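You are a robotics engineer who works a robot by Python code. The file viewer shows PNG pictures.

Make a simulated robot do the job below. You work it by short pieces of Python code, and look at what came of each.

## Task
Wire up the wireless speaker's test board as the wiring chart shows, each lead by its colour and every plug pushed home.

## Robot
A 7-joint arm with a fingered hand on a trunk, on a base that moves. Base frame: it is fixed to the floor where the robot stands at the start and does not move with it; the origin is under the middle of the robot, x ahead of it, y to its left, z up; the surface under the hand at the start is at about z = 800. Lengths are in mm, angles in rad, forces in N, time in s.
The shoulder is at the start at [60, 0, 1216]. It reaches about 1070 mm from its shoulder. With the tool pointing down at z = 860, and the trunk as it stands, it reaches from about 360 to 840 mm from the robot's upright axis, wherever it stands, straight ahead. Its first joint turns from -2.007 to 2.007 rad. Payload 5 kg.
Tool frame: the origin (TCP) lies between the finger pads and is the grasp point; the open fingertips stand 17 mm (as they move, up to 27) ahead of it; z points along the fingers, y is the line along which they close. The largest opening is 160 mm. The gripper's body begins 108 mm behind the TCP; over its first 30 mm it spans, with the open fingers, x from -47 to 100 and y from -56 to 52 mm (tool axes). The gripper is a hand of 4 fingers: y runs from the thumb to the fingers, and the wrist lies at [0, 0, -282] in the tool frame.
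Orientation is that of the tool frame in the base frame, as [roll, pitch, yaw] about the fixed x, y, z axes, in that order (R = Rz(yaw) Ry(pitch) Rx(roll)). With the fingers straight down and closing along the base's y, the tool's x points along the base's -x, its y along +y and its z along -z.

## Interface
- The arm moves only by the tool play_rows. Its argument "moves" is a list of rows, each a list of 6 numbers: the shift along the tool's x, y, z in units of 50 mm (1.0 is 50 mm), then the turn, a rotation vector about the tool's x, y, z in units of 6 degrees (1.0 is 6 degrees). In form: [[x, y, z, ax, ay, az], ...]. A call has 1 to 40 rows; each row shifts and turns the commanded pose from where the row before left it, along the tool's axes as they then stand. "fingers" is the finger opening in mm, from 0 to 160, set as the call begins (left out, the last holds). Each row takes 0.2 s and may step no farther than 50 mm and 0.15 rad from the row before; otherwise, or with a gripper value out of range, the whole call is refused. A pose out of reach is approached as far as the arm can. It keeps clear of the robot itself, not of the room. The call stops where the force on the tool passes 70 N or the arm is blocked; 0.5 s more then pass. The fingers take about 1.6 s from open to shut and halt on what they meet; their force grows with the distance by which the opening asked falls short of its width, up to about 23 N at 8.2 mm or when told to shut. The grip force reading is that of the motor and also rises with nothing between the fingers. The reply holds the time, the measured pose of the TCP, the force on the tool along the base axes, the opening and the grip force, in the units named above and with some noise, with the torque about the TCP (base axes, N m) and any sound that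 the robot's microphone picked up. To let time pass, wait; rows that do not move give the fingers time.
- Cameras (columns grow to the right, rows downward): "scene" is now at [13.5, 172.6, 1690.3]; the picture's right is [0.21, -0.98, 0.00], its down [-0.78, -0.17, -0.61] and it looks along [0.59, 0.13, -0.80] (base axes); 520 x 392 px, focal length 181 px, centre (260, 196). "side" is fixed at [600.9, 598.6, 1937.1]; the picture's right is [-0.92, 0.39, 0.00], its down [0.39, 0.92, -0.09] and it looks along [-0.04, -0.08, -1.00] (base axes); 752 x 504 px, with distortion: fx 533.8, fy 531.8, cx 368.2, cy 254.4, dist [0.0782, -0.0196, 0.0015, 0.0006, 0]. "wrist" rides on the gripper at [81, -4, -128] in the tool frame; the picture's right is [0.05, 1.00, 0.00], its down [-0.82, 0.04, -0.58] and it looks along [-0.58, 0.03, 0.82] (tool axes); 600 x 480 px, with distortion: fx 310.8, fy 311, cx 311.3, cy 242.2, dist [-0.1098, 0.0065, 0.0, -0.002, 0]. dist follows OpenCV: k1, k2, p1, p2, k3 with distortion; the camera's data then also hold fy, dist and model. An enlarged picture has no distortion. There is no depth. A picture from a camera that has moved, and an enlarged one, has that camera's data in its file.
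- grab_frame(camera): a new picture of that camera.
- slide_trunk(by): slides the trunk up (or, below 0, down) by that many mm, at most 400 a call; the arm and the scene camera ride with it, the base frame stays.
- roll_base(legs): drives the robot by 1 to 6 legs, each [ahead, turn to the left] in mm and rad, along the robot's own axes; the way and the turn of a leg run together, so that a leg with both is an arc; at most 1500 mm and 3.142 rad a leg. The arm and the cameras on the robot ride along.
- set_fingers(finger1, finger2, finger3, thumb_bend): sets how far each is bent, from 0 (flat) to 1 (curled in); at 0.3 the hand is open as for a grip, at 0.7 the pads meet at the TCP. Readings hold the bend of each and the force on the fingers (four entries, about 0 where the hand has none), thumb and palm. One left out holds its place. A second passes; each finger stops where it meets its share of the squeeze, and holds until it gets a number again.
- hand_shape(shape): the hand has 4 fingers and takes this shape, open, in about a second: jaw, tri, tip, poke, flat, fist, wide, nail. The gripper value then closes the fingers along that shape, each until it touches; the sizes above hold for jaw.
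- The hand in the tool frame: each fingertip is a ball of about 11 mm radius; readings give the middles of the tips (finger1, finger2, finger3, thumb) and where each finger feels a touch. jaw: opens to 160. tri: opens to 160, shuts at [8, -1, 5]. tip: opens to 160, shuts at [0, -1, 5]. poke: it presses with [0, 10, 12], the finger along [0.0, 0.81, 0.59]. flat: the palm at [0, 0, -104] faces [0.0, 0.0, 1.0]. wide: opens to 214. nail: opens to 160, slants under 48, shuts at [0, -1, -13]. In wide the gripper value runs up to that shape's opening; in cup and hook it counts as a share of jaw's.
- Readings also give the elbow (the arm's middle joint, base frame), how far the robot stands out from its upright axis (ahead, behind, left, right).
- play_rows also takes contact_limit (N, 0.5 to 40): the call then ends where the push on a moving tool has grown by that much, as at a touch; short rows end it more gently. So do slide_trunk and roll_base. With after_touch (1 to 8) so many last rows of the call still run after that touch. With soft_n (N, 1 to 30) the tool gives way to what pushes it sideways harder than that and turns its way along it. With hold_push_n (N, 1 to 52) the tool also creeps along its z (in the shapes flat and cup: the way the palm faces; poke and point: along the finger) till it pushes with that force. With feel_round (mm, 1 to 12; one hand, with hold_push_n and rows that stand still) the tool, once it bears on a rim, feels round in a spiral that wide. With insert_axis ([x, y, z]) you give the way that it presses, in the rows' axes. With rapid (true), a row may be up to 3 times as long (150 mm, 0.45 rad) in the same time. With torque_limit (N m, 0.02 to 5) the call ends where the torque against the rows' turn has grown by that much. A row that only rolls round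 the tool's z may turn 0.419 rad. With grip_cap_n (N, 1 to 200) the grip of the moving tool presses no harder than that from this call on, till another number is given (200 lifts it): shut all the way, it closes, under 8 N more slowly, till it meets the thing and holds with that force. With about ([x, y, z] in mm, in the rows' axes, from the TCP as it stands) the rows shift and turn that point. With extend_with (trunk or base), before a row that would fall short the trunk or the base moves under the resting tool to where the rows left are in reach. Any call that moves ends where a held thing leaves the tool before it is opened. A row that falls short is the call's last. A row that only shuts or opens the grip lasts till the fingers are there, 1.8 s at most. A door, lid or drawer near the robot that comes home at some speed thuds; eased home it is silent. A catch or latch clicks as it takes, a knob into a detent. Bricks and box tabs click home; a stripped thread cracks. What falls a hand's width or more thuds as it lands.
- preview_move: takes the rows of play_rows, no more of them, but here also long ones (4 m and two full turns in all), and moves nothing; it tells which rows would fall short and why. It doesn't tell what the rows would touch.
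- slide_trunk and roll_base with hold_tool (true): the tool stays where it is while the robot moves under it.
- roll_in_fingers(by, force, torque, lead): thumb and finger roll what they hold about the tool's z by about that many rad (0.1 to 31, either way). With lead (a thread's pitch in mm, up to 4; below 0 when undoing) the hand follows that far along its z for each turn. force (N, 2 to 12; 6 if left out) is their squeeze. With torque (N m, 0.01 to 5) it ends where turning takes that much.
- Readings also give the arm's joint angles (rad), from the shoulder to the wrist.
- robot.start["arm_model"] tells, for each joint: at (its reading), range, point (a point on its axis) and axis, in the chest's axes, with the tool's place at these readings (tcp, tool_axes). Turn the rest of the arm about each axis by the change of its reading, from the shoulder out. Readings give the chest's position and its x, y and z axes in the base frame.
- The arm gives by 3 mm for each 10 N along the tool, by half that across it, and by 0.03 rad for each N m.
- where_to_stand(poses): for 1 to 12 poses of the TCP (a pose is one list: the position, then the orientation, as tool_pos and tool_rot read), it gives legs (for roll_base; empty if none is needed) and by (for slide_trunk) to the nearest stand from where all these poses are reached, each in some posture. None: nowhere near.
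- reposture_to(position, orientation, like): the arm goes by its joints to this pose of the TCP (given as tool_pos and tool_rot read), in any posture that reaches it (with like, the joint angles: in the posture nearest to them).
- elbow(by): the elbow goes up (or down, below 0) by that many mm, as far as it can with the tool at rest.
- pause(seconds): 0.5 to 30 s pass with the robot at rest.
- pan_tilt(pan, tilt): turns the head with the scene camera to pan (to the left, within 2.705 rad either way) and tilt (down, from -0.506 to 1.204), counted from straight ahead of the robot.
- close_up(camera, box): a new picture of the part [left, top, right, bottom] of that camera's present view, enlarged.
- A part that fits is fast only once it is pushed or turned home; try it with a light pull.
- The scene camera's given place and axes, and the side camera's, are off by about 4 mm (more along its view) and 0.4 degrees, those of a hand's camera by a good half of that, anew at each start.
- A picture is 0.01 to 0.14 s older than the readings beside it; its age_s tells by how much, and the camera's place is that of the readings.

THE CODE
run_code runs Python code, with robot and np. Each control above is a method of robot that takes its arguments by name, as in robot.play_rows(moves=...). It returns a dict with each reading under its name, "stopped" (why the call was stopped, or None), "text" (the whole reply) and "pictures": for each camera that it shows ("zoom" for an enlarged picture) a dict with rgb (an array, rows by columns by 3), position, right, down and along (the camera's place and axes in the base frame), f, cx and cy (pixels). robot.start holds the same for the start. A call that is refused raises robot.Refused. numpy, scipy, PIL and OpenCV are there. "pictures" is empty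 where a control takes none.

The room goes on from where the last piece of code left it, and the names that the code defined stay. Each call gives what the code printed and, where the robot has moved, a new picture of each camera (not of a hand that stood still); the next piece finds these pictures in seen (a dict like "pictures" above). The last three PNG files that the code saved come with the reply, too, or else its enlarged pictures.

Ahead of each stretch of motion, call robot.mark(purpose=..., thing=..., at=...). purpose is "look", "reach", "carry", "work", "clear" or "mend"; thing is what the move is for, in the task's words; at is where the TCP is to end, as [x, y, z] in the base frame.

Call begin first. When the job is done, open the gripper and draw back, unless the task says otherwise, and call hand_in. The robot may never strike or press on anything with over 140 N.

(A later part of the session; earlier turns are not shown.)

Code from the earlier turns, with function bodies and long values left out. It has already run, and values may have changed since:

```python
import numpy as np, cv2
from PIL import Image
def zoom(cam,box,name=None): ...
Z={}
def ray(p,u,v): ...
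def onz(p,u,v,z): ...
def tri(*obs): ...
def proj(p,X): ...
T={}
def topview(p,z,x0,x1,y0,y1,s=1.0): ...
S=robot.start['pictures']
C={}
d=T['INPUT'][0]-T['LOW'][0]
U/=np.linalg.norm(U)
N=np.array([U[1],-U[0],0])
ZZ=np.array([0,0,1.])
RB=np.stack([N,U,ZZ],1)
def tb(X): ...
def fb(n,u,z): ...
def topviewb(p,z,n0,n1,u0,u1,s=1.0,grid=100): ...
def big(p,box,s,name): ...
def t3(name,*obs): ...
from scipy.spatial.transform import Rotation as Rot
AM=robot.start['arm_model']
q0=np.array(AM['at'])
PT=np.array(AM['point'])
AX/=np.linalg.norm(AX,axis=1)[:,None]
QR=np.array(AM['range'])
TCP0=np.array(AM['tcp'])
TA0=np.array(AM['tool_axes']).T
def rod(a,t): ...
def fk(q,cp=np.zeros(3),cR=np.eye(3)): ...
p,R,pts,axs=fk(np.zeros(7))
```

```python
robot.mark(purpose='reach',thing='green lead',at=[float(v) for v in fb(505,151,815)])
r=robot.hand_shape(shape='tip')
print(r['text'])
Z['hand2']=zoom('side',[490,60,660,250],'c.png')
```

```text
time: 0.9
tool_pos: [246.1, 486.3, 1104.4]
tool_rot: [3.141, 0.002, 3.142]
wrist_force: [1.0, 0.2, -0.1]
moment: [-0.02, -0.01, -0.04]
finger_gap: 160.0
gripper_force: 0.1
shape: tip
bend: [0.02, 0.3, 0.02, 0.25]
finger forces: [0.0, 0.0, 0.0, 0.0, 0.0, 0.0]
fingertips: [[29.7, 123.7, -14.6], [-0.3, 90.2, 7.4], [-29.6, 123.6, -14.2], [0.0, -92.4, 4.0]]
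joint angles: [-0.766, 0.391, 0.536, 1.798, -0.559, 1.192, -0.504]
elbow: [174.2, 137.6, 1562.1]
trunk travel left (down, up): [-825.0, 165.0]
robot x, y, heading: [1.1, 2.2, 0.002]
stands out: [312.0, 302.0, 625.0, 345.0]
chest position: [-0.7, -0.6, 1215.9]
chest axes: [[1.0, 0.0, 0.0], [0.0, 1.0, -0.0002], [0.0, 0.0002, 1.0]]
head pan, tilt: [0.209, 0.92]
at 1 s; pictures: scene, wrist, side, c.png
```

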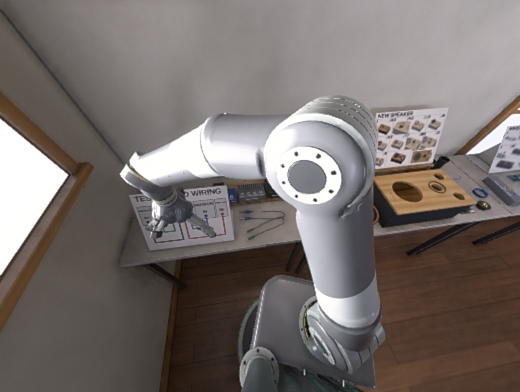

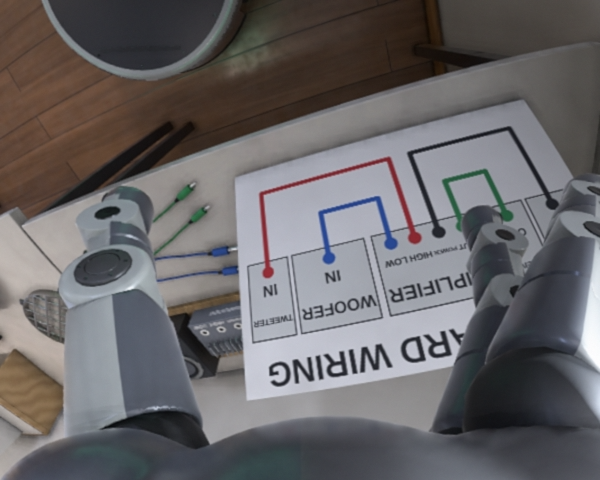

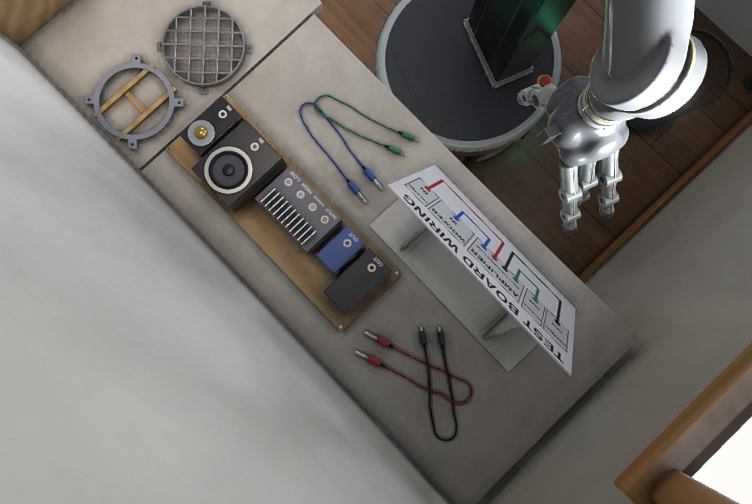

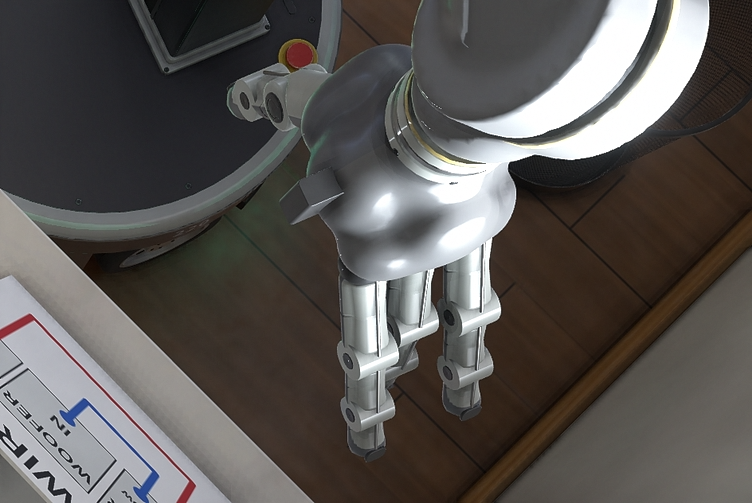

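```python
def pose(r): return np.array(r['tool_pos'],float),Rot.from_euler('xyz',r['tool_rot']).as_matrix()
P,R=pose(r)
im=Z['hand2']['rgb'].copy()
def dot(im,p,X,c=(255,0,0),rad=3):
    uv=proj(p,X);cv2.circle(im,(int(round(uv[0])),int(round(uv[1]))),rad,c,1)
for t in r['fingertips']: dot(im,Z['hand2'],P+R@np.array(t))
dot(im,Z['hand2'],P+R@np.array([81,-4,-128]),(0,255,0))
for z in (-104,-167):
    for x in (-50,50):
        for y in (-57,57): dot(im,Z['hand2'],P+R@np.array([x,y,z]),(0,255,255) if z==-104 else (255,0,255))
dot(im,Z['hand2'],P+R@np.array([0,0,-282]),(255,255,0));dot(im,Z['hand2'],P+R@np.array([0,0,-212]),(255,255,0))
Image.fromarray(im).save('a.png')
for z in (1210,1230,1250,1270):
    print(z,[R.T@(onz(Z['hand2'],u,v,z)-P) for u,v in [(280,205),(330,167),(343,195),(295,223)]])
Z['hs']=zoom('scene',[110,140,230,250],'b.png')
print(r.keys())
```

```text
1210 [array([ -51.18,   -4.98, -105.5 ]), array([ -18.59,  -13.13, -105.57]), array([ -18.7 ,    3.16, -105.56]), array([ -48.03,    6.83, -105.5 ])]
1230 [array([ -59.58,   -1.74, -125.48]), array([ -27.88,   -9.67, -125.55]), array([ -27.99,    6.17, -125.54]), array([ -56.52,    9.74, -125.48])]
1250 [array([ -67.97,    1.49, -145.46]), array([ -37.18,   -6.21, -145.53]), array([ -37.28,    9.18, -145.52]), array([ -65.  ,   12.65, -145.46])]
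1270 [array([ -76.37,    4.73, -165.44]), array([ -46.47,   -2.75, -165.51]), array([ -46.58,   12.19, -165.5 ]), array([ -73.49,   15.56, -165.44])]
dict_keys(['stopped', 'text', 'time', 'tool_pos', 'tool_rot', 'wrist_force', 'moment', 'finger_gap', 'gripper_force', 'shape', 'bend', 'finger forces', 'fingertips', 'joint angles', 'elbow', 'trunk travel left (down, up)', 'robot x, y, heading', 'stands out', 'chest position', 'chest axes', 'head pan, tilt', 'pictures'])
at 1 s; pictures: a.png, b.png
```

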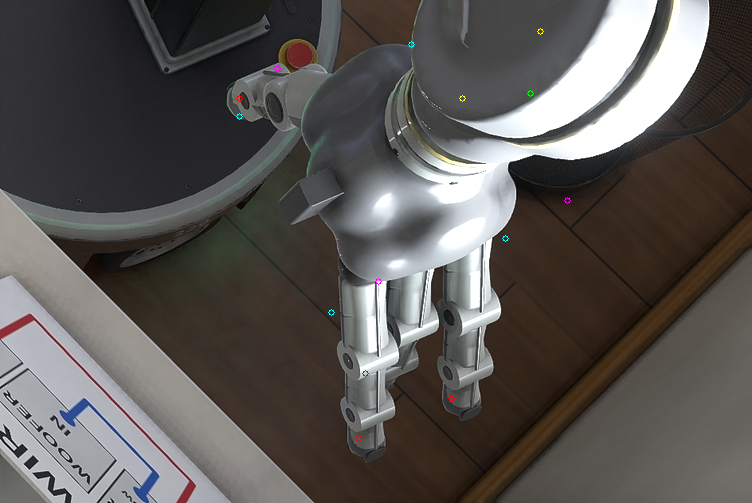

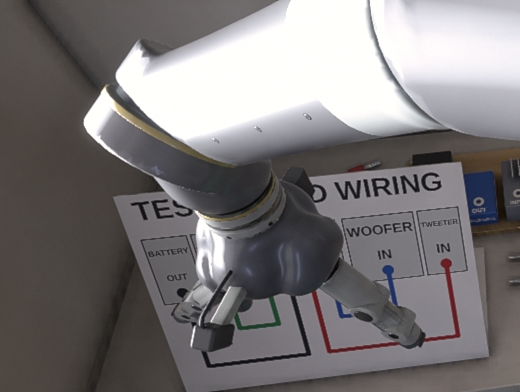

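```python
SOCK={}
for k,(p,u,v,z) in dict(LOW=(Z['amp'],208.5,138,854),HIGH=(Z['amp'],284,216,854),POWER=(Z['amp'],359.5,294.5,854),INPUT=(Z['amp'],435.5,373,854),REC=(Z['bat'],295.5,176.5,843.5),BAT=(Z['bat'],448,330.5,850),WOOF=(Z['spk'],465,353.5,869.5),TWEET=(Z['spk'],268,152.5,858)).items():
    SOCK[k]=onz(p,u,v,z);print(k,tb(SOCK[k]))
for nm,p,z,pts in [('bat',Z['bat'],850,[(434,207),(574,348),(147,484)]),('rec',Z['bat'],843.5,[(295,66),(408,183),(100,250)]),('tw',Z['spk'],858,[(268,41),(389,168),(123,409)]),('wo',Z['spk'],869.5,[(407,186),(638,420)]),('amp',Z['amp'],854,[(219,40),(541,374),(0,243)])]:
    print(nm,[tb(onz(p,u,v,z)) for u,v in pts])
PL={}
for k,(p,z,pts) in dict(
 g1=(Z['bg'],808.5,[(563,178),(528,162),(456,132),(432,121)]),
 g2=(Z['bg'],808.5,[(642,96),(608,81),(537,52),(513,41)]),
 b1=(Z['bg'],810,[(326,464),(274,398),(222,338),(208,318)]),
 b2=(Z['bg'],810,[(422,386),(368,320),(317,260),(301,239)]),
 r1=(Z['rk'],810,[(119,111),(201,152),(275,188),(304,202)]),
 r2=(Z['rk'],810,[(63,233),(145,273),(220,307),(249,321)]),
 k1=(Z['rk'],807.5,[(475,73),(479,103),(495,186),(502,216)]),
 k2=(Z['rk'],807.5,[(589,76),(593,105),(608,188),(614,219)])).items():
    X=[onz(p,u,v,z) for u,v in pts];t=X[0]-X[3];t/=np.linalg.norm(t)
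    PL[k]=dict(c=(X[1]+X[2])/2,t=t)
    print(k,tb(PL[k]['c']),tb(t),[round(np.linalg.norm(X[i]-X[i+1]),1) for i in range(3)])
def seg(a,b,r,n=None):
    a=np.array(a,float);b=np.array(b,float);n=n or int(np.linalg.norm(b-a)/(r*0.7))+2
    return [np.r_[a+(b-a)*s,r] for s in np.linspace(0,1,n)]
def hand_spheres(g=24):
    H={}
    y=g/2+11
    H['tips']=[np.r_[0,y,6,11],np.r_[0,-y-2,4,11]]
    H['pinch']=seg([0,y+3,-8],[0,y+14,-30],12)+seg([0,y+14,-30],[0,50,-60],14)+seg([0,50,-60],[0,40,-104],14)+seg([0,-y-5,-10],[0,-y-16,-30],12)+seg([0,-y-16,-30],[0,-55,-60],15)+seg([0,-55,-60],[0,-40,-104],15)
    H['f1']=[np.r_[30,123.7,-14.5,11]]+seg([30,112,-27],[30,42,-104],14)
    H['f3']=[np.r_[-30,123.7,-14.5,11]]+seg([-30,112,-27],[-30,42,-104],14)
    H['palm']=[np.r_[x,yy,z,20] for x in (-30,0,30) for yy in (-37,-12,12,37) for z in (-124,-147)]+[np.r_[-55,0,-135,15]]
    H['cam']=[np.r_[84,yy,-124,17] for yy in (-14,6)]+seg([80,-4,-135],[45,-4,-165],12)
    H['flange']=seg([0,0,-170],[0,0,-215],42)
    return H
BOX={'table':([422,-1500,760],[930,785,802]),'board':([680,-185,802],[856,352,812]),'bat':([695,268,812],[822,334,851]),'rec':([695,202,812],[782,257,844]),
'amp':([695,32,812],[793,188,854]),'fins':([749,49,854],[790,170,864]),'woof':([694,-93,812],[842,16,872]),'tweet':([694,-168,812],[812,-104,864]),
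'wall':([938,-2000,0],[1100,2000,2500]),'wallL':([-2000,830,0],[1100,1000,2500]),'cbase':([468,232,802],[662,650,806]),'grille':([530,-600,802],[930,-205,830])}
CAP={'strutR':([650,315,805],[572,315,992],7),'strutL':([650,567,805],[572,567,992],7)}
CH0=np.array([466,230,803.]);CHe=np.array([619,230,1072.])-CH0;CHl=np.linalg.norm(CHe);CHe/=CHl;CHn=np.array([CHe[2],0,-CHe[0]])
def sd_env(Sp,extra={}):
    X=Sp[:,:3]@RB;r=Sp[:,3];out={}
    for k,(lo,hi) in BOX.items():
        q=np.maximum(np.array(lo)-X,X-np.array(hi));out[k]=(np.linalg.norm(np.maximum(q,0),axis=1)+np.minimum(q.max(1),0)-r).min()
    for k,(a,b,rr) in {**CAP,**extra}.items():
        a=np.array(a,float);b=np.array(b,float);s=np.clip((X-a)@(b-a)/((b-a)@(b-a)),0,1);out[k]=(np.linalg.norm(X-a-s[:,None]*(b-a),axis=1)-rr-r).min()
    L=np.stack([(X-CH0)@CHe,X[:,1]-230,(X-CH0)@CHn],1);q=np.maximum(np.array([0,-2,-3])-L,L-np.array([CHl,422,3]))
    out['chart']=(np.linalg.norm(np.maximum(q,0),axis=1)+np.minimum(q.max(1),0)-r).min()
    return out
def arm_spheres(q,cp,cR):
    p,R,pts,axs=fk(q,cp,cR)
    return {'wrist':seg(pts[5]-axs[5]*45,pts[5]+axs[5]*45,62)+seg(pts[6],pts[5],50),'fore':seg(pts[5],pts[4],60)+seg(pts[4],pts[3],70),'upper':seg(pts[3],pts[1],75)}
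def clear(P,R,q=None,cp=None,cR=None,g=24,extra={},skip=(('tips','table'),),lim=25):
    parts={k:np.c_[np.array(v)[:,:3]@R.T+P,np.array(v)[:,3]] for k,v in hand_spheres(g).items()}
    if q is not None: parts.update({k:np.array(v) for k,v in arm_spheres(q,cp,cR).items()})
    res=[]
    for k,v in parts.items():
        for e,d in sd_env(v,extra).items():
            if d<lim and (k,e) not in skip: res.append((round(float(d),1),k,e))
    return sorted(res)
GP=np.array([0,-1,5.])
def Rpick(t,phi,opt,roll=2.5):
    ph=np.radians(phi);t=np.array([t[0],t[1],0]);t/=np.linalg.norm(t)
    z=t*np.sin(ph)-ZZ*np.cos(ph);x=(t*np.cos(ph)+ZZ*np.sin(ph))*(1 if opt=='P' else -1);y=np.cross(z,x)
    R=np.stack([x,y,z],1);ax=np.cross(y,ZZ)
    return rod(ax/np.linalg.norm(ax),np.radians(roll))@R
def Rins(haz,theta,opt):
    h=fb(np.cos(np.radians(haz)),np.sin(np.radians(haz)),0);th=np.radians(theta)
    z=-h*np.sin(th)-ZZ*np.cos(th);x=(-h*np.cos(th)+ZZ*np.sin(th))*(1 if opt=='M' else -1)
    return np.stack([x,np.cross(z,x),z],1)
RAD=dict(g=6.5,b=8,r=8,k=5.5)
def plugcaps(names):
    return {k:(tb(PL[k]['c']-14*PL[k]['t']),tb(PL[k]['c']+14*PL[k]['t']),RAD[k[0]]) for k in names}
for k in PL:
    for opt in 'PM':
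        R=Rpick(PL[k]['t'],35,opt);c=PL[k]['c'].copy();c[2]=813.5;P=c-R@GP
        print(k,opt,clear(P,R,g=2*RAD[k[0]]+8,extra=plugcaps([j for j in PL if j!=k]),lim=12))
```

```text
LOW [720.45  56.57 854.  ]
HIGH [720.34  92.7  854.  ]
POWER [720.35 128.79 854.  ]
INPUT [720.25 164.84 854.  ]
REC [720.27 231.17 843.5 ]
BAT [719.58 302.72 850.  ]
WOOF [720.35 -39.73 869.5 ]
TWEET [ 720.62 -138.67  858.  ]
bat [array([694.88, 270.43, 850.  ]), array([693.97, 335.21, 850.  ]), array([824.46, 271.09, 850.  ])]
rec [array([695.11, 204.54, 843.5 ]), array([695.09, 258.33, 843.5 ]), array([783.26, 204.31, 843.5 ])]
tw [array([ 695.02, -166.65,  858.  ]), array([ 695.4 , -107.17,  858.  ]), array([ 813.17, -107.83,  858.  ])]
wo [array([696.08, -93.81, 869.5 ]), array([694.89,  15.25, 869.5 ])]
amp [array([695.55,  35.  , 854.  ]), array([695.64, 188.93, 854.  ]), array([793.58,  34.81, 854.  ])]
g1 [504.99 151.66 808.5 ] [-0.38  0.93  0.  ] [np.float64(14.0), np.float64(28.5), np.float64(9.7)]
g2 [462.88 150.44 808.5 ] [-0.38  0.92  0.  ] [np.float64(13.6), np.float64(28.0), np.float64(9.7)]
b1 [625.79 149.47 810.  ] [0.09 1.   0.  ] [np.float64(30.6), np.float64(29.0), np.float64(9.0)]
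b2 [581.26 152.43 810.  ] [0.09 1.   0.  ] [np.float64(31.1), np.float64(28.8), np.float64(9.7)]
r1 [808.17 429.56 810.  ] [ 0.35 -0.94  0.  ] [np.float64(30.4), np.float64(27.2), np.float64(10.6)]
r2 [848.71 445.13 810.  ] [ 0.36 -0.93  0.  ] [np.float64(30.2), np.float64(27.2), np.float64(10.6)]
k1 [742.58 481.12 807.5 ] [-0.55 -0.83  0.  ] [np.float64(10.0), np.float64(27.8), np.float64(10.1)]
k2 [715.78 507.77 807.5 ] [-0.57 -0.82  0.  ] [np.float64(9.7), np.float64(27.8), np.float64(10.4)]
g1 P [(-8.5, 'f3', 'b1'), (0.1, 'tips', 'g2'), (4.5, 'pinch', 'g2'), (4.7, 'f3', 'table'), (10.7, 'pinch', 'table')]
g1 M [(0.1, 'tips', 'g2'), (5.0, 'pinch', 'g2'), (10.7, 'pinch', 'table'), (11.9, 'f1', 'table')]
g2 P [(-6.9, 'f3', 'b2'), (0.3, 'tips', 'g1'), (3.6, 'pinch', 'g1'), (4.7, 'f3', 'table'), (10.7, 'pinch', 'table')]
g2 M [(0.1, 'tips', 'g1'), (2.5, 'pinch', 'g1'), (10.7, 'pinch', 'table')]
b1 P [(-34.9, 'f3', 'amp'), (-12.9, 'f1', 'amp'), (-9.1, 'f1', 'fins'), (-5.3, 'f3', 'board'), (1.9, 'tips', 'b2'), (2.5, 'pinch', 'b2'), (4.7, 'f3', 'table'), (10.6, 'pinch', 'table')]
b1 M [(1.9, 'tips', 'b2'), (2.7, 'f1', 'g1'), (3.7, 'pinch', 'b2'), (4.5, 'pinch', 'amp'), (4.7, 'f1', 'table'), (10.6, 'pinch', 'table')]
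b2 P [(-16.7, 'f3', 'amp'), (-12.9, 'f1', 'amp'), (-5.3, 'f3', 'board'), (1.9, 'tips', 'b1'), (3.7, 'pinch', 'b1'), (4.7, 'f3', 'table'), (10.6, 'pinch', 'table')]
b2 M [(1.9, 'tips', 'b1'), (2.2, 'f1', 'g2'), (2.4, 'pinch', 'b1'), (4.7, 'f1', 'table'), (10.6, 'pinch', 'table')]
r1 P [(0.7, 'tips', 'r2'), (1.5, 'pinch', 'r2'), (4.7, 'f3', 'table'), (9.5, 'f3', 'cbase'), (10.6, 'pinch', 'table')]
r1 M [(-1.4, 'f3', 'wall'), (0.8, 'tips', 'r2'), (2.7, 'pinch', 'r2'), (4.7, 'f1', 'table'), (10.6, 'pinch', 'table')]
r2 P [(0.8, 'tips', 'r1'), (2.7, 'pinch', 'r1'), (4.7, 'f3', 'table'), (10.6, 'pinch', 'table')]
r2 M [(-41.4, 'f3', 'wall'), (-25.1, 'f1', 'wall'), (0.7, 'tips', 'r1'), (1.5, 'pinch', 'r1'), (10.6, 'pinch', 'table')]
k1 P [(0.0, 'f3', 'strutL'), (0.3, 'tips', 'k2'), (0.7, 'f3', 'cbase'), (4.5, 'pinch', 'k2'), (4.7, 'f3', 'table'), (10.7, 'pinch', 'table'), (11.1, 'f1', 'strutL')]
k1 M [(-1.9, 'f1', 'r2'), (0.2, 'tips', 'k2'), (3.5, 'pinch', 'k2'), (4.7, 'f1', 'table'), (10.7, 'pinch', 'table')]
k2 P [(-16.5, 'f1', 'strutL'), (0.1, 'tips', 'k1'), (0.7, 'f3', 'cbase'), (3.5, 'pinch', 'k1'), (4.7, 'f3', 'table'), (10.7, 'pinch', 'table')]
k2 M [(-6.5, 'f1', 'r2'), (0.2, 'tips', 'k1'), (4.4, 'pinch', 'k1'), (4.7, 'f1', 'table'), (10.7, 'pinch', 'table')]
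at 1 s; pictures: none, as the robot has not moved
```

```python
def ik(P,R,qi,cp,cR,it=60,w=None):
    q=np.array(qi,float).copy()
    for _ in range(it):
        p,Rc,pts,axs=fk(q,cp,cR)
        e=np.r_[P-p,300*Rot.from_matrix(R@Rc.T).as_rotvec()]
        if np.linalg.norm(e)<0.05: break
        J=np.r_[np.cross(axs,p-pts).T,300*axs.T]
        dq=J.T@np.linalg.solve(J@J.T+25*np.eye(6),e)
        m=np.abs(dq).max()
        if m>0.3: dq*=0.3/m
        q=np.clip(q+dq,QR[:,0],QR[:,1])
    return q,np.linalg.norm(e)
def chest(n,u,head,dz=0):
    return fb(n,u,1215.9+dz),rod(ZZ,head)
for s,col in [('BAT','k'),('REC','g'),('INPUT','g'),('POWER','k'),('HIGH','r'),('LOW','b'),('WOOF','b'),('TWEET','r')]:
    for opt in 'MP':
        row=[]
        for haz in range(0,360,15):
            R=Rins(haz,55,opt);P=SOCK[s]+ZZ*17-R@GP
            c=[x for x in clear(P,R,g=2*RAD[col]+8,lim=99) if x[1] not in('tips','pinch') or x[0]<3]
            row.append(f'{haz}:{c[0][0]:.0f}' if c[0][0]>3 else '')
        print(s,opt,' '.join(x for x in row if x))
```

```text
BAT M 30:21 45:37 60:31 75:3 240:8 255:18 285:5 300:6 315:4 330:14
BAT P 30:13 60:6 75:5 90:5 105:24 120:4 315:3
REC M 285:12 300:12
REC P 30:7 60:14
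INPUT M 45:9 315:28
INPUT P 30:8 195:28 210:41 225:41 315:6
POWER M 30:5 45:15 165:16 330:15
POWER P 30:8 180:5 195:30 210:42 225:40
HIGH M 30:5 150:5 165:24 330:8
HIGH P 180:5 195:30 210:45 225:40
LOW M 45:6 135:4 150:38 165:24
LOW P 
WOOF M 
WOOF P 
TWEET M 
TWEET P
at 1 s; pictures: none, as the robot has not moved
```

```python
BOX['woof']=([694,-94,812],[842,16,869.5]);BOX['cone']=([735,-88,869],[835,10,875]);BOX['tweet']=([694,-168,812],[813,-106,858]);BOX['dome']=([750,-165,858],[806,-110,868])
for s,col in [('BAT','k'),('REC','g'),('INPUT','g'),('POWER','k'),('HIGH','r'),('LOW','b'),('WOOF','b'),('TWEET','r')]:
    for opt in 'MP':
        row=[]
        for haz in range(0,360,15):
            R=Rins(haz,55,opt);P=SOCK[s]+ZZ*17-R@GP
            c=[x for x in clear(P,R,g=2*RAD[col]+8,lim=99) if x[1] not in('tips','pinch') or x[0]<0]
            row.append(f'{haz}:{c[0][0]:.0f}{c[0][1][:2]}/{c[0][2][:3]}' if c[0][0]>3 else '')
        print(s,opt,' '.join(x for x in row if x))
```

```text
BAT M 30:21fl/wal 45:37f3/cba 60:31f1/str 75:3f1/str 240:8f3/rec 255:18f3/rec 285:5f3/bat 300:6f3/bat 315:4f3/bat 330:14f3/bat
BAT P 30:13f1/bat 60:6f1/bat 75:5f1/bat 90:5f1/bat 105:24f1/bat 120:4fl/cha 315:3f1/amp
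REC M 285:12f3/fin 300:12f3/bat
REC P 30:7f1/amp 60:14ca/bat
INPUT M 45:9f3/bat 60:21f3/bat 300:27pa/con 315:28f3/amp
INPUT P 30:8f1/amp 45:8ca/bat 60:8ca/bat 195:28f1/str 210:41f1/cba 225:41f1/cba 240:24ca/woo 315:6f1/amp
POWER M 30:5f3/rec 45:15f3/rec 60:27f3/rec 105:39fl/cha 165:16fl/cha 300:16pa/con 315:20pa/con 330:15f3/amp
POWER P 30:8f1/amp 45:16ca/bat 60:8ca/bat 180:5f1/rec 195:30f1/rec 210:42f1/cba 225:42pa/woo 240:23ca/woo
HIGH M 30:5f3/rec 45:11f3/amp 150:5fl/cha 165:27f1/woo 315:16pa/con 330:8f3/amp
HIGH P 180:5f1/rec 195:30f1/rec 210:45f1/tab 225:42pa/woo 240:23ca/woo
LOW M 45:6f3/amp 60:18f3/amp 120:4fl/cha 135:4fl/cha 150:40f1/woo 165:26f1/woo 315:16pa/con 330:8f3/amp
LOW P 195:28f1/amp 210:45f1/tab 225:42pa/woo 240:23ca/woo
WOOF M 30:10f3/amp 45:20f3/amp 60:32f3/amp 75:43pa/fin 90:50f3/woo 105:54pa/amp 120:60f3/tab 135:60f3/tab 150:56f3/twe 165:30f3/twe 180:6f3/twe 195:4f3/twe
WOOF P 165:8f1/amp 180:10f1/amp 195:32f1/amp 210:58f1/amp 225:60f1/tab 240:36ca/twe 255:24ca/twe 270:24ca/dom 285:14ca/dom 300:7ca/dom 315:13ca/dom 330:6f1/twe
TWEET M 60:7f3/woo 120:34f3/gri 135:21f3/gri 150:21f3/gri 165:21f3/gri 180:21f3/gri 195:21f3/gri 210:21f3/gri 225:21f3/gri
TWEET P 195:27f1/woo 210:33ca/gri 225:33ca/gri 240:33ca/gri 300:21f1/gri 315:21f1/gri 330:20fl/wal
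at 1 s; pictures: none, as the robot has not moved
```

```python
def ikbest(P,R,cp,cR,nseed=30,rng=np.random.default_rng(0)):
    sols=[]
    az=np.arctan2(*(cR.T@(P-R[:,2]*282-cp)-np.array([60,0,0]))[[1,0]])
    for i in range(nseed):
        qi=np.array([-az,0.6,0,1.6,rng.uniform(-2.5,2.5),rng.uniform(-2.2,2.2),rng.uniform(-2.8,2.8)])
        q,e=ik(P,R,qi,cp,cR,80)
        if e<1:
            # settle the elbow on top
            for _ in range(12):
                qq=q.copy();qq[2]*=0.5;q2,e2=ik(P,R,qq,cp,cR,20)
                if e2<1:q=q2
            if not any(np.abs(q-s).max()<0.3 for s in sols): sols.append(q)
    return sols
cp,cR=chest(200,260,np.radians(20.6))
def show(name,P,R,g=22):
    print(name)
    for q in ikbest(P,R,cp,cR,12):
        c=[x for x in clear(P,R,q,cp,cR,g=g,lim=40) if x[1] in('wrist','fore','upper')]
        print('   ',q,c[:2])
for k,opt in [('g1','M'),('g2','M'),('b1','M'),('k1','P'),('k1','M'),('r1','P')]:
    R=Rpick(PL[k]['t'],38,opt);c=PL[k]['c'].copy();c[2]=813.5;show(k+opt,c-R@GP,R)
for s,h,opt in [('REC',290,'M'),('REC',245,'P'),('INPUT',305,'M'),('INPUT',60,'M'),('BAT',255,'M'),('BAT',50,'M'),('BAT',105,'P'),('POWER',225,'P'),('POWER',310,'M'),('HIGH',225,'P'),('LOW',315,'M'),('WOOF',130,'M'),('TWEET',210,'P')]:
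    R=Rins(h,52,opt);show(f'{s} {h}{opt}',SOCK[s]+ZZ*17-R@GP,R)
```

```text
g1M
    [ 0.69  0.9  -0.01  2.11 -2.51 -0.91 -1.2 ] []
    [ 0.84  0.91  0.15  2.11 -0.03  0.87  1.64] []
    [ 1.34  1.11  0.69  2.11  2.86 -0.97 -0.37] []
    [ 0.52  0.92 -0.18  2.11  0.31  0.98  1.29] []
g2M
    [0.8  0.89 0.04 2.2  0.07 0.83 1.5 ] []
    [ 1.37  1.05  0.61  2.2   2.86 -0.9  -0.48] []
    [ 0.65  0.89 -0.12  2.2  -2.44 -0.88 -1.36] []
b1M
    [ 0.63  0.93 -0.05  1.99  0.54  0.98  1.59] []
    [ 1.4   1.23  0.83  1.99  2.86 -0.83 -0.03] []
k1P
    [-0.54  1.29  0.02  1.06 -0.78  1.72 -2.42] [(11.1, 'wrist', 'wall'), (30.6, 'fore', 'wall')]
    [-1.1   1.74 -1.37  1.06  0.36  2.15  3.  ] [(-34.1, 'fore', 'chart'), (16.4, 'wrist', 'wall')]
    [-0.17  1.45  0.8   1.06  2.86 -2.04  2.25] [(1.5, 'wrist', 'wall'), (30.5, 'fore', 'wall')]
k1M
    [-0.2   1.41  0.74  1.1   2.83 -1.98 -0.86] [(14.0, 'wrist', 'wall')]
    [-0.62  1.27 -0.07  1.1  -2.86 -1.65 -1.36] [(14.8, 'wrist', 'wall')]
    [-0.57  1.27  0.01  1.1  -0.8   1.67  0.82] [(24.6, 'wrist', 'wall')]
r1P
    [-0.62  1.1  -0.03  1.5  -1.07  1.1  -2.61] []
    [-1.17  1.35 -0.86  1.5   0.09  0.95  3.  ] [(0.3, 'fore', 'chart')]
    [-0.57  1.1   0.05  1.5   2.6  -1.14  1.18] [(32.0, 'wrist', 'chart')]
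    [-1.06  1.25 -0.67  1.5  -2.86 -0.91  0.56] [(15.0, 'fore', 'chart')]
REC 290M
    [ 0.41  1.09 -0.02  1.53  0.18  1.56 -1.66] []
    [ 0.42  1.09 -0.    1.53 -2.05 -1.55  2.4 ] []
    [ 1.2   1.71  1.29  1.53  2.86 -1.65 -2.85] []
REC 245P
    [0.58 0.92 0.01 2.07 1.02 1.09 1.47] []
    [ 1.56  1.56  1.11  2.07 -1.01  0.65 -3.  ] []
    [ 0.53  0.92 -0.05  2.07 -1.48 -1.14 -1.08] []
    [0.97 0.99 0.43 2.07 0.79 0.74 1.76] []
    [ 1.46  1.39  0.98  2.07  2.86 -0.51  0.09] []
INPUT 305M
    [ 0.42  1.18 -0.04  1.27 -2.12 -1.87  2.47] [(5.9, 'wrist', 'wall'), (27.3, 'fore', 'wall')]
    [ 0.44  1.18 -0.    1.27 -0.19  1.86 -1.84] [(1.0, 'wrist', 'wall'), (27.3, 'fore', 'wall')]
INPUT 60M
    [-0.26  1.06 -0.11  1.58 -1.01  1.46 -2.45] [(22.6, 'wrist', 'wall')]
    [-0.13  1.06  0.06  1.58  2.86 -1.55  1.66] [(17.9, 'wrist', 'wall')]
    [-0.63  1.19 -0.63  1.58 -2.86 -1.31  1.12] [(27.5, 'wrist', 'wall')]
    [-0.92  1.55 -1.14  1.58  0.15  1.44  3.  ] [(17.4, 'fore', 'chart'), (36.0, 'wrist', 'wall')]
BAT 255M
    [ 0.42  0.91  0.01  2.05  0.98  1.1  -1.64] []
    [ 0.3   0.91 -0.12  2.05 -1.45 -1.21  2.1 ] []
    [ 0.89  1.02  0.52  2.05  0.65  0.69 -1.24] []
BAT 50M
    [-0.46  1.18 -0.18  1.32 -2.86 -1.76  1.7 ] [(-8.2, 'wrist', 'wall'), (14.0, 'fore', 'wall')]
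    [-0.99  1.62 -1.21  1.32  0.05  1.97  3.  ] [(-3.5, 'fore', 'chart'), (4.0, 'wrist', 'wall')]
    [-0.28  1.17  0.1   1.32 -1.07  1.84 -2.41] [(-7.8, 'wrist', 'wall'), (14.0, 'fore', 'wall')]
BAT 105P
    [-0.64  0.94 -0.07  1.93 -1.34  1.14  0.93] [(-27.7, 'fore', 'chart'), (-22.9, 'wrist', 'chart')]
    [-1.17  1.13 -0.69  1.93 -0.52  0.77  0.52] [(-39.9, 'fore', 'chart'), (-13.1, 'wrist', 'chart')]
    [-0.55  0.94  0.03  1.93  2.37 -1.22 -1.53] [(-57.4, 'wrist', 'chart'), (-26.1, 'fore', 'chart')]
POWER 225P
    [ 1.71  1.41  1.02  2.12 -0.7   0.38 -3.  ] []
    [ 0.76  0.88 -0.01  2.12 -1.37 -1.08 -1.11] []
    [1.01 0.91 0.26 2.12 1.12 0.85 1.57] []
POWER 310M
    [ 0.48  1.24  0.02  1.14 -0.35  1.98 -1.93] [(-12.4, 'wrist', 'wall'), (11.6, 'fore', 'wall')]
    [ 0.46  1.24 -0.01  1.14 -2.16 -1.99  2.5 ] [(-7.3, 'wrist', 'wall'), (11.6, 'fore', 'wall')]
HIGH 225P
    [ 1.71  1.37  1.    2.05  2.86 -0.46  0.14] []
    [ 1.77  1.48  1.08  2.05 -0.84  0.53 -3.  ] []
    [ 0.83  0.9  -0.    2.05  1.09  1.09  1.52] []
    [ 0.78  0.9  -0.05  2.05 -1.43 -1.13 -1.03] []
LOW 315M
    [ 0.54  1.35  0.02  0.89 -0.61  2.24 -2.16] [(-24.7, 'wrist', 'wall'), (-2.9, 'fore', 'wall')]
    [ 0.53  1.35  0.01  0.89 -2.14 -2.24  2.58] [(-17.8, 'wrist', 'wall'), (-2.9, 'fore', 'wall')]
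WOOF 130M
    [ 0.46  0.8   0.07  2.36  0.79 -1.11  1.82] [(18.2, 'wrist', 'chart')]
    [-0.66  1.37 -1.01  2.36  0.06 -0.81 -3.  ] [(-7.2, 'fore', 'chart'), (33.6, 'wrist', 'chart')]
    [-0.6   1.28 -0.95  2.36  2.86  0.8  -0.45] [(-1.4, 'fore', 'chart'), (2.8, 'wrist', 'chart')]
TWEET 210P
    [ 1.08  1.04 -0.02  1.61 -1.62 -1.21 -0.65] []
    [ 1.85  1.52  1.13  1.61  2.86 -0.81  0.31] []
    [ 1.06  1.04 -0.05  1.61  0.88  1.23  1.81] []
at 1 s; pictures: none, as the robot has not moved
```

```python
from scipy.interpolate import CubicSpline, PchipInterpolator
from scipy.spatial.transform import Slerp, RotationSpline
ST={'r':r}
def upd(r): ST['r']=r; return r
def cur(): return pose(ST['r'])
def chest_now(): 
    r=ST['r'];return np.array(r['chest position']),np.array(r['chest axes']).T
def make_path(wps,step=38,rstep=0.115,start=None,ease=True,nmin=2):
    P0,R0=start or cur()
    Ps=np.array([P0]+[w[0] for w in wps]);Rs=Rot.from_matrix(np.array([R0]+[w[1] for w in wps]))
    d=[max(np.linalg.norm(Ps[i+1]-Ps[i])/step,(Rs[i+1]*Rs[i].inv()).magnitude()/rstep,1e-3) for i in range(len(wps))]
    s=np.r_[0,np.cumsum(d)]
    fp=PchipInterpolator(s,Ps@RB) if len(s)>2 else (lambda x:(Ps[0]+np.outer(x/s[-1],Ps[1]-Ps[0]))@RB)
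    fr=RotationSpline(s,Rs) if len(s)>2 else Slerp(s,Rs)
    ss=np.linspace(0,s[-1],400);PP=fp(ss)@RB.T;RR=fr(ss)
    dl=np.maximum(np.linalg.norm(np.diff(PP,axis=0),axis=1)/step,(RR[1:]*RR[:-1].inv()).magnitude()/rstep)+1e-9;L=np.r_[0,np.cumsum(dl)]
    n=max(nmin,int(np.ceil(L[-1]+(2 if ease and L[-1]>2 else 0))))
    v=np.minimum(1,np.minimum(np.arange(1,n+1),np.arange(n,0,-1))/3.0) if ease and L[-1]>2 else np.ones(n)
    x=np.interp(np.cumsum(v)/v.sum()*L[-1],L,ss);x[-1]=s[-1]
    return [(P0,R0)]+list(zip(fp(x)@RB.T,fr(x).as_matrix()))
def rows_of(path):
    return [[float(v) for v in np.r_[a[1].T@(b[0]-a[0])/50,Rot.from_matrix(a[1].T@b[1]).as_rotvec()/np.radians(6)]] for a,b in zip(path[:-1],path[1:])]
def check(path,g=20,extra={},lim=15,q=None,ch=None,verbose=True):
    cp,cR=ch or chest_now();q=np.array(ST['r']['joint angles']) if q is None else q;worst={};qs=[]
    for i,(P,R) in enumerate(path):
        q,e=ik(P,R,q,cp,cR,30);qs.append(q)
        if e>2: print('ik short',i,round(e,1),q)
        for d,a,b in clear(P,R,q,cp,cR,g=g,extra=extra,lim=lim):
            if (a,b) not in worst or d<worst[(a,b)][0]: worst[(a,b)]=(d,i)
    if verbose: print('rows',len(path)-1,'q end',q,'\n near:',sorted([(v[0],v[1],k) for k,v in worst.items()]))
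    return q
def brief(r):
    P,R=pose(r)
    print('t',r['time'],'stop',r['stopped'],'| pos',tb(P),'F',tb(r['wrist_force']),'M',r['moment'],'gap',r['finger_gap'],'gf',r['gripper_force'],r['finger forces'])
    print('  tips',r['fingertips'],'q',r['joint angles'],'chest z',r['chest position'][2])
    known=('time','tool_pos','tool_rot','wrist_force','moment','finger_gap','gripper_force','shape','bend','finger forces','fingertips','joint angles','elbow','trunk travel','robot x','stands out','chest','head pan')
    ex=[l for l in r['text'].split('\n') if not l.startswith(known)]
    if ex: print('  ',ex)
def play(path,**kw):
    rows=rows_of(path)
    r=upd(robot.play_rows(moves=rows,**kw));brief(r)
    P,R=pose(r);print('  err',tb(P-path[-1][0]),np.degrees(tb(Rot.from_matrix(R@path[-1][1].T).as_rotvec())))
    return r
def mark(p,t,at): robot.mark(purpose=p,thing=t,at=[round(float(v),1) for v in at])
# wall corner seen by the scene camera
for uv in [(15,28),(60,90),(110,157)]:
    o,d=ray(S['scene'],*uv);o=tb(o);d=tb(d);print('corner',o+d*(845-o[1])/d[1])
Rg=Rpick(PL['g1']['t'],42,'M',4.5);c=PL['g1']['c']-2*PL['g1']['t'];c[2]=813.5;Pg=c-Rg@GP
P0,R0=cur()
Rm=Slerp([0,1],Rot.from_matrix([R0,Rg]))(0.7).as_matrix()
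path=make_path([(fb(430,170,1040),Rm),(Pg+ZZ*55,Rg)])
check(path,g=60,lim=40)
print(clear(Pg,Rg,g=20,extra=plugcaps(['g2','b1','b2'])))
print(robot.preview_move(moves=rows_of(path))['text'])
```

```text
corner [ 999.85  845.   1548.  ]
corner [ 977.52  845.   1363.65]
corner [ 947.01  845.   1037.87]
ik short 21 10.2 [ 0.58  1.56  1.33  1.89 -1.27  1.23 -3.  ]
ik short 22 39.5 [ 0.58  1.76  1.43  1.82 -1.5   1.43 -3.  ]
ik short 23 59.5 [ 0.57  1.82  1.45  1.77 -1.56  1.49 -3.  ]
rows 23 q end [ 0.57  1.82  1.45  1.77 -1.56  1.49 -3.  ] 
 near: []
[(1.0, 'tips', 'g2'), (6.8, 'pinch', 'g2'), (8.7, 'pinch', 'table'), (10.4, 'f1', 'table'), (16.8, 'pinch', 'b2')]
would fall short: row 22, 23 (row 22: joint 7 at its end (1 is at the shoulder); short by 21.0 mm and 0.07 rad; another posture of the arm reaches the last pose; with extend_with the robot looks for a place from which the rows are in reach)
fingertips at the last pose, as now bent (base frame): [[353.0, 207.0, 872.0], [353.0, 257.0, 874.0], [325.0, 242.0, 912.0], [489.0, 380.0, 861.0]]
at 1 s; pictures: scene, wrist, side
```

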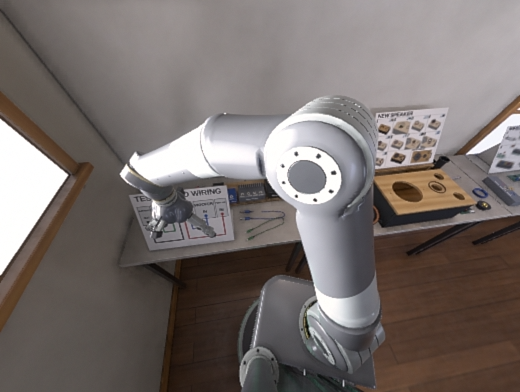

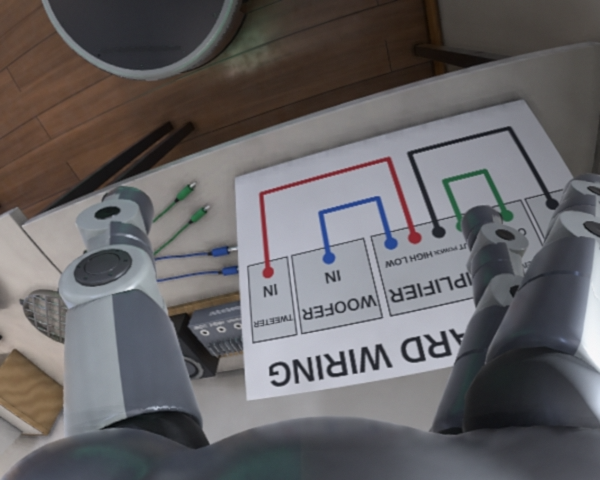

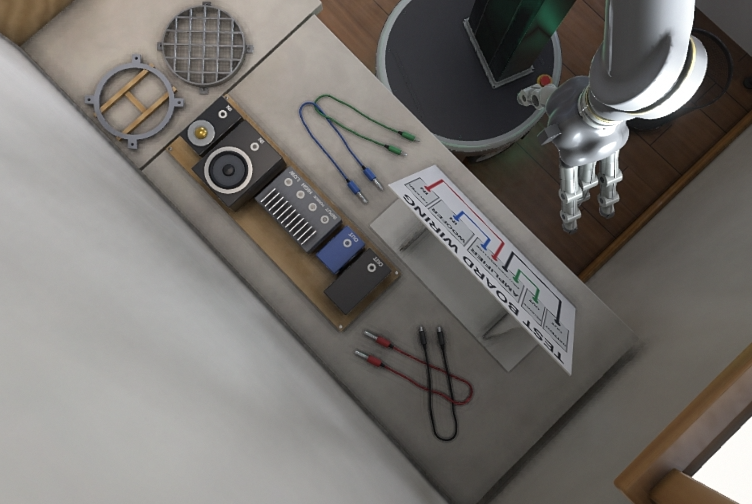

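```python
cp,cR=chest_now()
def show(name,P,R,g=22,n=30):
    print(name)
    for q in ikbest(P,R,cp,cR,n):
        if abs(q[2])>0.45: continue
        c=[x for x in clear(P,R,q,cp,cR,g=g,lim=40) if x[1] in('wrist','fore','upper')]
        print('   ',q,c[:2])
show('g1',Pg,Rg)
for s,h in [('REC',270),('REC',285),('REC',300),('INPUT',255),('INPUT',270),('INPUT',285),('INPUT',150)]:
    R=Rins(h,48,'M');P=SOCK[s]+ZZ*18-R@GP;show(f'{s} {h}',P,R);print('     ',clear(P,R,g=20,lim=15))
```

```text
g1
    [-0.36  1.04 -0.01  1.72 -2.01 -1.13 -0.73] []
    [-0.38  1.04 -0.03  1.72  0.53  1.14  1.78] []
REC 270
    [-0.4   1.2   0.03  1.21 -1.78 -1.18  2.81] []
    [-0.41  1.2   0.02  1.21  0.71  1.18 -0.98] []
      [(5.8, 'tips', 'rec'), (9.1, 'f3', 'fins'), (14.2, 'pinch', 'rec')]
REC 285
    [-0.43  1.35 -0.01  0.87  0.43  1.52 -1.06] []
    [-0.43  1.35 -0.01  0.87 -1.82 -1.52  2.96] []
      [(5.8, 'tips', 'rec'), (14.2, 'pinch', 'rec')]
REC 300
      [(5.8, 'tips', 'rec'), (13.0, 'f3', 'bat'), (14.2, 'pinch', 'rec'), (14.6, 'pinch', 'amp')]
INPUT 255
    [-0.28  1.07  0.06  1.48  0.95  0.97 -1.01] []
    [-0.31  1.07  0.03  1.48 -1.64 -0.99  2.64] []
      [(-0.6, 'tips', 'fins'), (6.1, 'pinch', 'fins'), (6.3, 'tips', 'amp'), (7.0, 'f3', 'fins'), (14.0, 'f3', 'amp'), (14.7, 'pinch', 'amp')]
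INPUT 270
    [-0.24  1.18  0.13  1.22  0.55  1.2  -0.98] []
    [-0.28  1.18  0.07  1.22 -1.87 -1.23  2.81] []
      [(-1.0, 'tips', 'fins'), (5.1, 'pinch', 'fins'), (6.3, 'tips', 'amp'), (14.7, 'pinch', 'amp')]
INPUT 285
    [-0.33  1.33  0.01  0.9   0.35  1.59 -1.14] []
    [-0.35  1.33 -0.04  0.9  -1.81 -1.6   2.94] []
      [(-0.3, 'tips', 'fins'), (4.8, 'pinch', 'fins'), (6.3, 'tips', 'amp'), (14.7, 'pinch', 'amp')]
INPUT 150
    [-0.89  0.99  0.02  1.67  1.77 -0.84  1.12] [(-46.5, 'wrist', 'chart'), (5.8, 'fore', 'chart')]
    [-0.93  0.99 -0.04  1.67 -1.77  0.8  -2.45] [(-46.5, 'wrist', 'chart'), (5.8, 'fore', 'chart')]
      [(-35.6, 'flange', 'chart'), (6.3, 'tips', 'amp'), (13.8, 'tips', 'fins'), (14.7, 'pinch', 'amp')]
at 1 s; pictures: none, as the robot has not moved
```

```python
def blend(Ra,Rb,s,extra_turn=0):
    # swing of the tool's z, and a twist about it that may go the long way round
    ax=np.cross(Ra[:,2],Rb[:,2]);an=np.arctan2(np.linalg.norm(ax),Ra[:,2]@Rb[:,2]);ax=ax/np.linalg.norm(ax) if an>1e-6 else ZZ
    D=(rod(ax,an)@Ra).T@Rb;tw=np.arctan2(D[1,0],D[0,0])+2*np.pi*extra_turn
    return rod(ax,an*s)@Ra@rod(ZZ,tw*s)
P0,R0=cur()
wps=[(fb(400,270,1110),blend(R0,Rg,0.25,1)),(fb(415,180,1075),blend(R0,Rg,0.5,1)),(fb(465,145,985),blend(R0,Rg,0.77,1)),(Pg+ZZ*55,Rg)]
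path=make_path(wps,rstep=0.14)
check(path,g=60,lim=60)
print(robot.preview_move(moves=rows_of(path))['text'])
```

```text
rows 32 q end [-0.46  0.93 -0.12  1.77  0.53  1.25  1.75] 
 near: [(43.6, 28, ('tips', 'chart')), (48.1, 28, ('pinch', 'chart'))]
every row is in reach
fingertips at the last pose, as now bent (base frame): [[353.0, 207.0, 872.0], [353.0, 257.0, 874.0], [325.0, 242.0, 912.0], [488.0, 379.0, 861.0]]
at 1 s; pictures: scene, wrist, side
```

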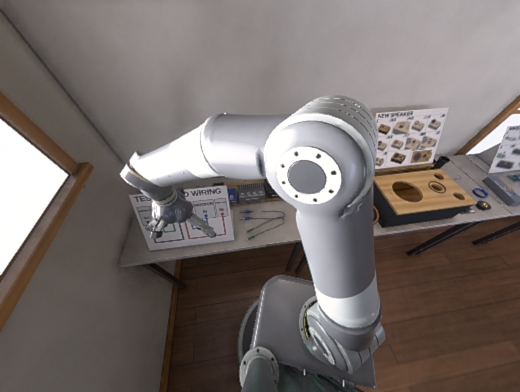

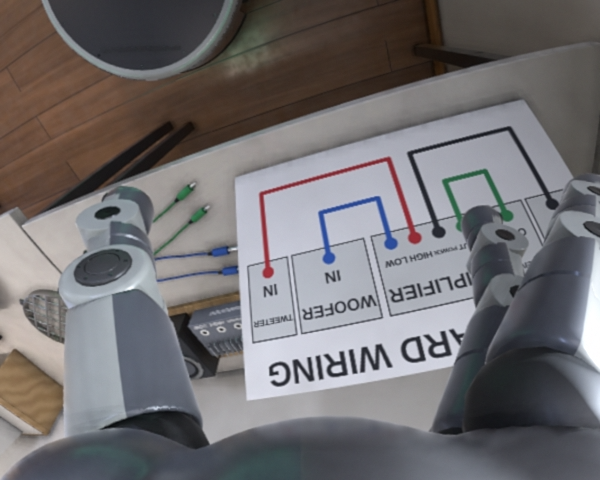

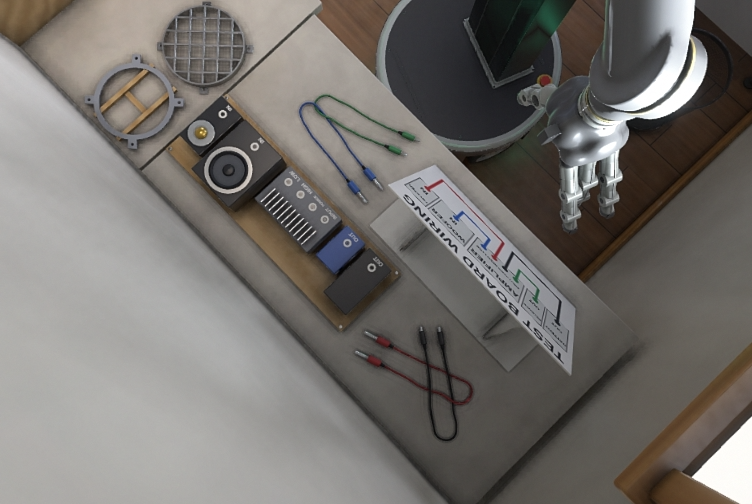

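```python
mark('reach','green lead, first plug',Pg)
r=play(path,fingers=20)
Z['w1']=zoom('wrist',[190,130,430,322],'a.png')
Z['sd1']=zoom('side',[330,80,480,180],'b.png')
Z['sc1']=zoom('scene',[215,185,315,260],'c.png')
```

```text
t 7.7 stop None | pos [505.68 145.53 871.3 ] F [-0.06 -0.73  0.8 ] M [0.03, 0.02, 0.02] gap 19.7 gf 0.0 [0.0, 0.0, 0.1, 0.0, 0.1, 0.1]
  tips [[29.9, 124.4, -14.9], [-0.2, 20.2, 5.9], [-29.6, 124.2, -15.2], [0.3, -22.2, 4.0]] q [-0.454, 0.923, -0.122, 1.784, 0.539, 1.246, 1.749] chest z 1215.9
   ["joints allow a turn about the tool's z of: [2.269, -5.934]"]
  err [-0.67 -0.91 -0.98] [ 0.18  0.15 -0.2 ]
at 8 s; pictures: scene, wrist, side, a.png, b.png, c.png
```

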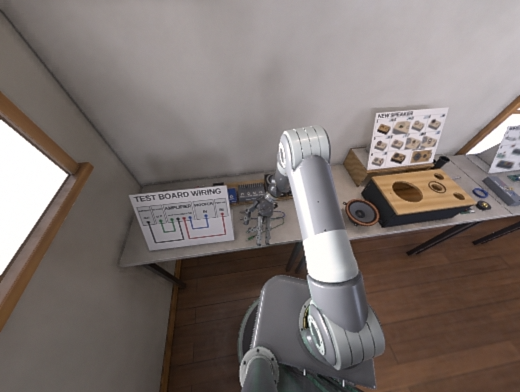

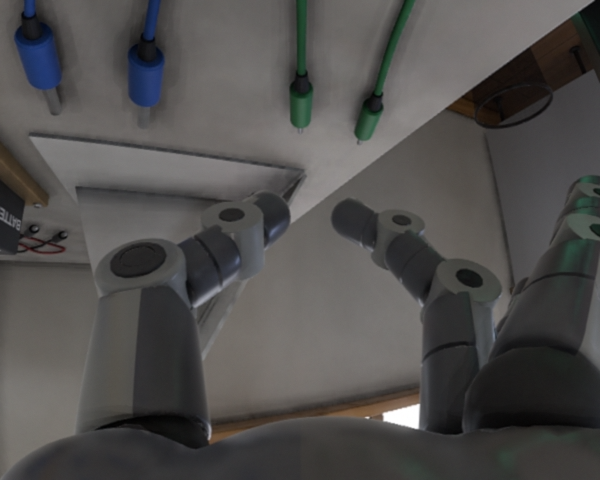

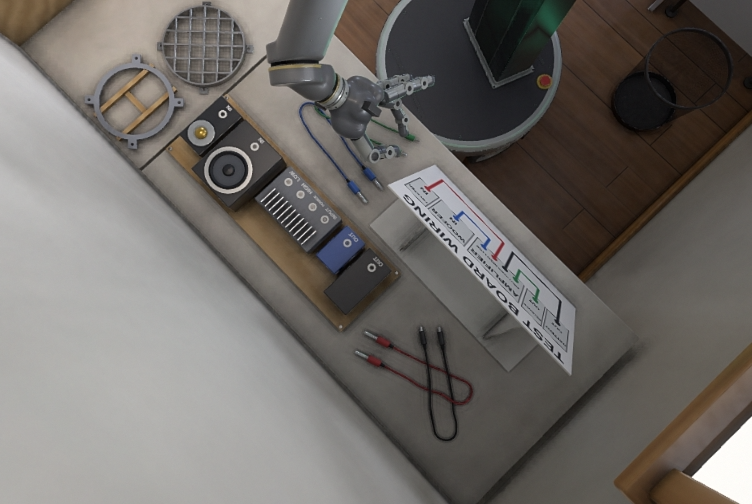

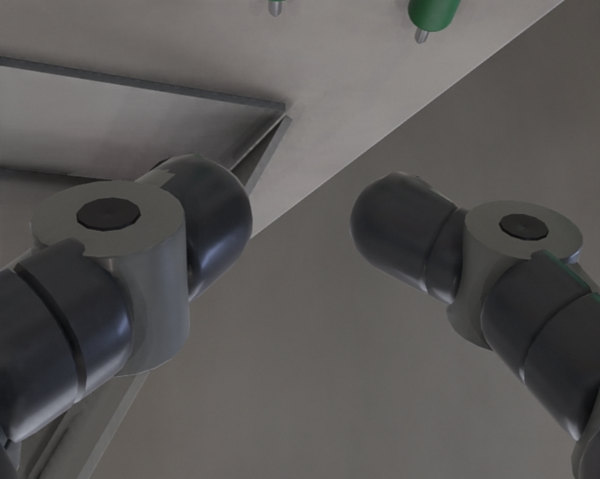

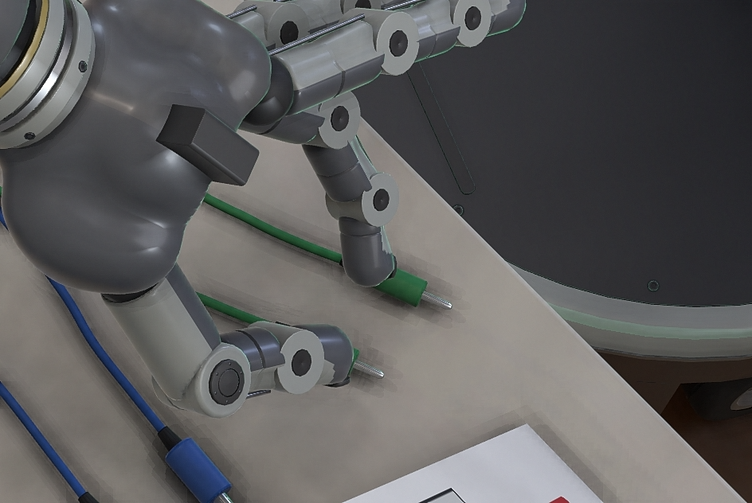

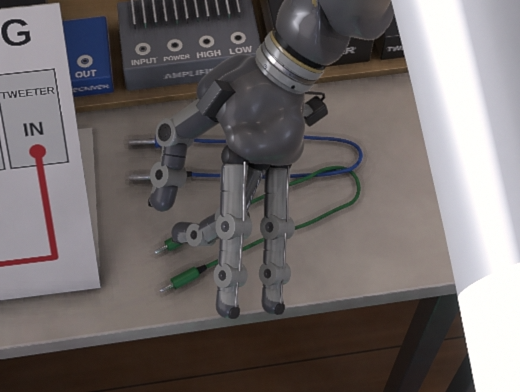

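```python
P,R=cur();W=seen['wrist']
print({k:v for k,v in W.items() if k!='rgb'})
def ontool(p,u,v,x,P=P,R=R):
    o,d=ray(p,u,v);o=R.T@(o-P);d=R.T@d;return o+d*(x-o[0])/d[0]
for nm,a,b in [('thumb DIP',(232,215),(300,362)),('thumb PIP',(139,258),(227,383)),('f2 DIP',(400,220),(381,198)),('f2 PIP',(468,277),(339,117))]:
    for x in (12,14,16): print(nm,x,ontool(W,*a,x),ontool(Z['sd1'],*b,-x))
print('f3',[ontool(Z['sd1'],u,v,-43) for u,v in [(398,43),(471,17)]])
Z['w2']=zoom('wrist',[265,50,395,154],'a.png')
Z['w3']=zoom('wrist',[0,0,180,144],'b.png')
im=Z['w1']['rgb'].copy()
for t in ST['r']['fingertips']:
    X=P+R@np.array(t);uv=proj(Z['w1'],X);dd=np.linalg.norm(X-Z['w1']['position']);cv2.circle(im,(int(uv[0]),int(uv[1])),int(11/dd*Z['w1']['f']),(255,0,0),1)
Image.fromarray(im).save('c.png')
```

```text
{'position': array([524.4, 212.6, 912.1]), 'right': array([-0.71, -0.7 ,  0.05]), 'down': array([-0.12,  0.19,  0.98]), 'along': array([-0.69,  0.69, -0.22]), 'f': 310.8, 'cx': 311.3, 'cy': 242.2, 'fy': 311.0, 'dist': array([-0.11,  0.01,  0.  , -0.  ,  0.  ]), 'model': 'radial', 'age_s': 0.017}
thumb DIP 12 [ 12.   -33.36 -14.62] [-12.   -30.3   -6.75]
thumb DIP 14 [ 14.   -32.46 -17.98] [-14.   -30.83  -8.64]
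thumb DIP 16 [ 16.   -31.57 -21.35] [-16.   -31.36 -10.52]
thumb PIP 12 [ 12.   -59.41 -45.75] [-12.   -53.86 -38.05]
thumb PIP 14 [ 14.   -57.73 -48.18] [-14.   -54.33 -39.86]
thumb PIP 16 [ 16.   -56.06 -50.62] [-16.   -54.8  -41.66]
f2 DIP 12 [ 12.    38.58 -12.7 ] [-12.    43.75  -2.94]
f2 DIP 14 [ 14.    37.33 -16.12] [-14.    43.04  -4.84]
f2 DIP 16 [ 16.    36.07 -19.54] [-16.    42.32  -6.73]
f2 PIP 12 [ 12.    54.37 -49.2 ] [-12.    58.82 -41.48]
f2 PIP 14 [ 14.    52.65 -51.53] [-14.    58.06 -43.28]
f2 PIP 16 [ 16.    50.93 -53.86] [-16.    57.3  -45.07]
f3 [array([-43.  ,  84.32, -57.31]), array([-43.  , 111.73, -27.96])]
at 8 s; pictures: a.png, b.png, c.png
```

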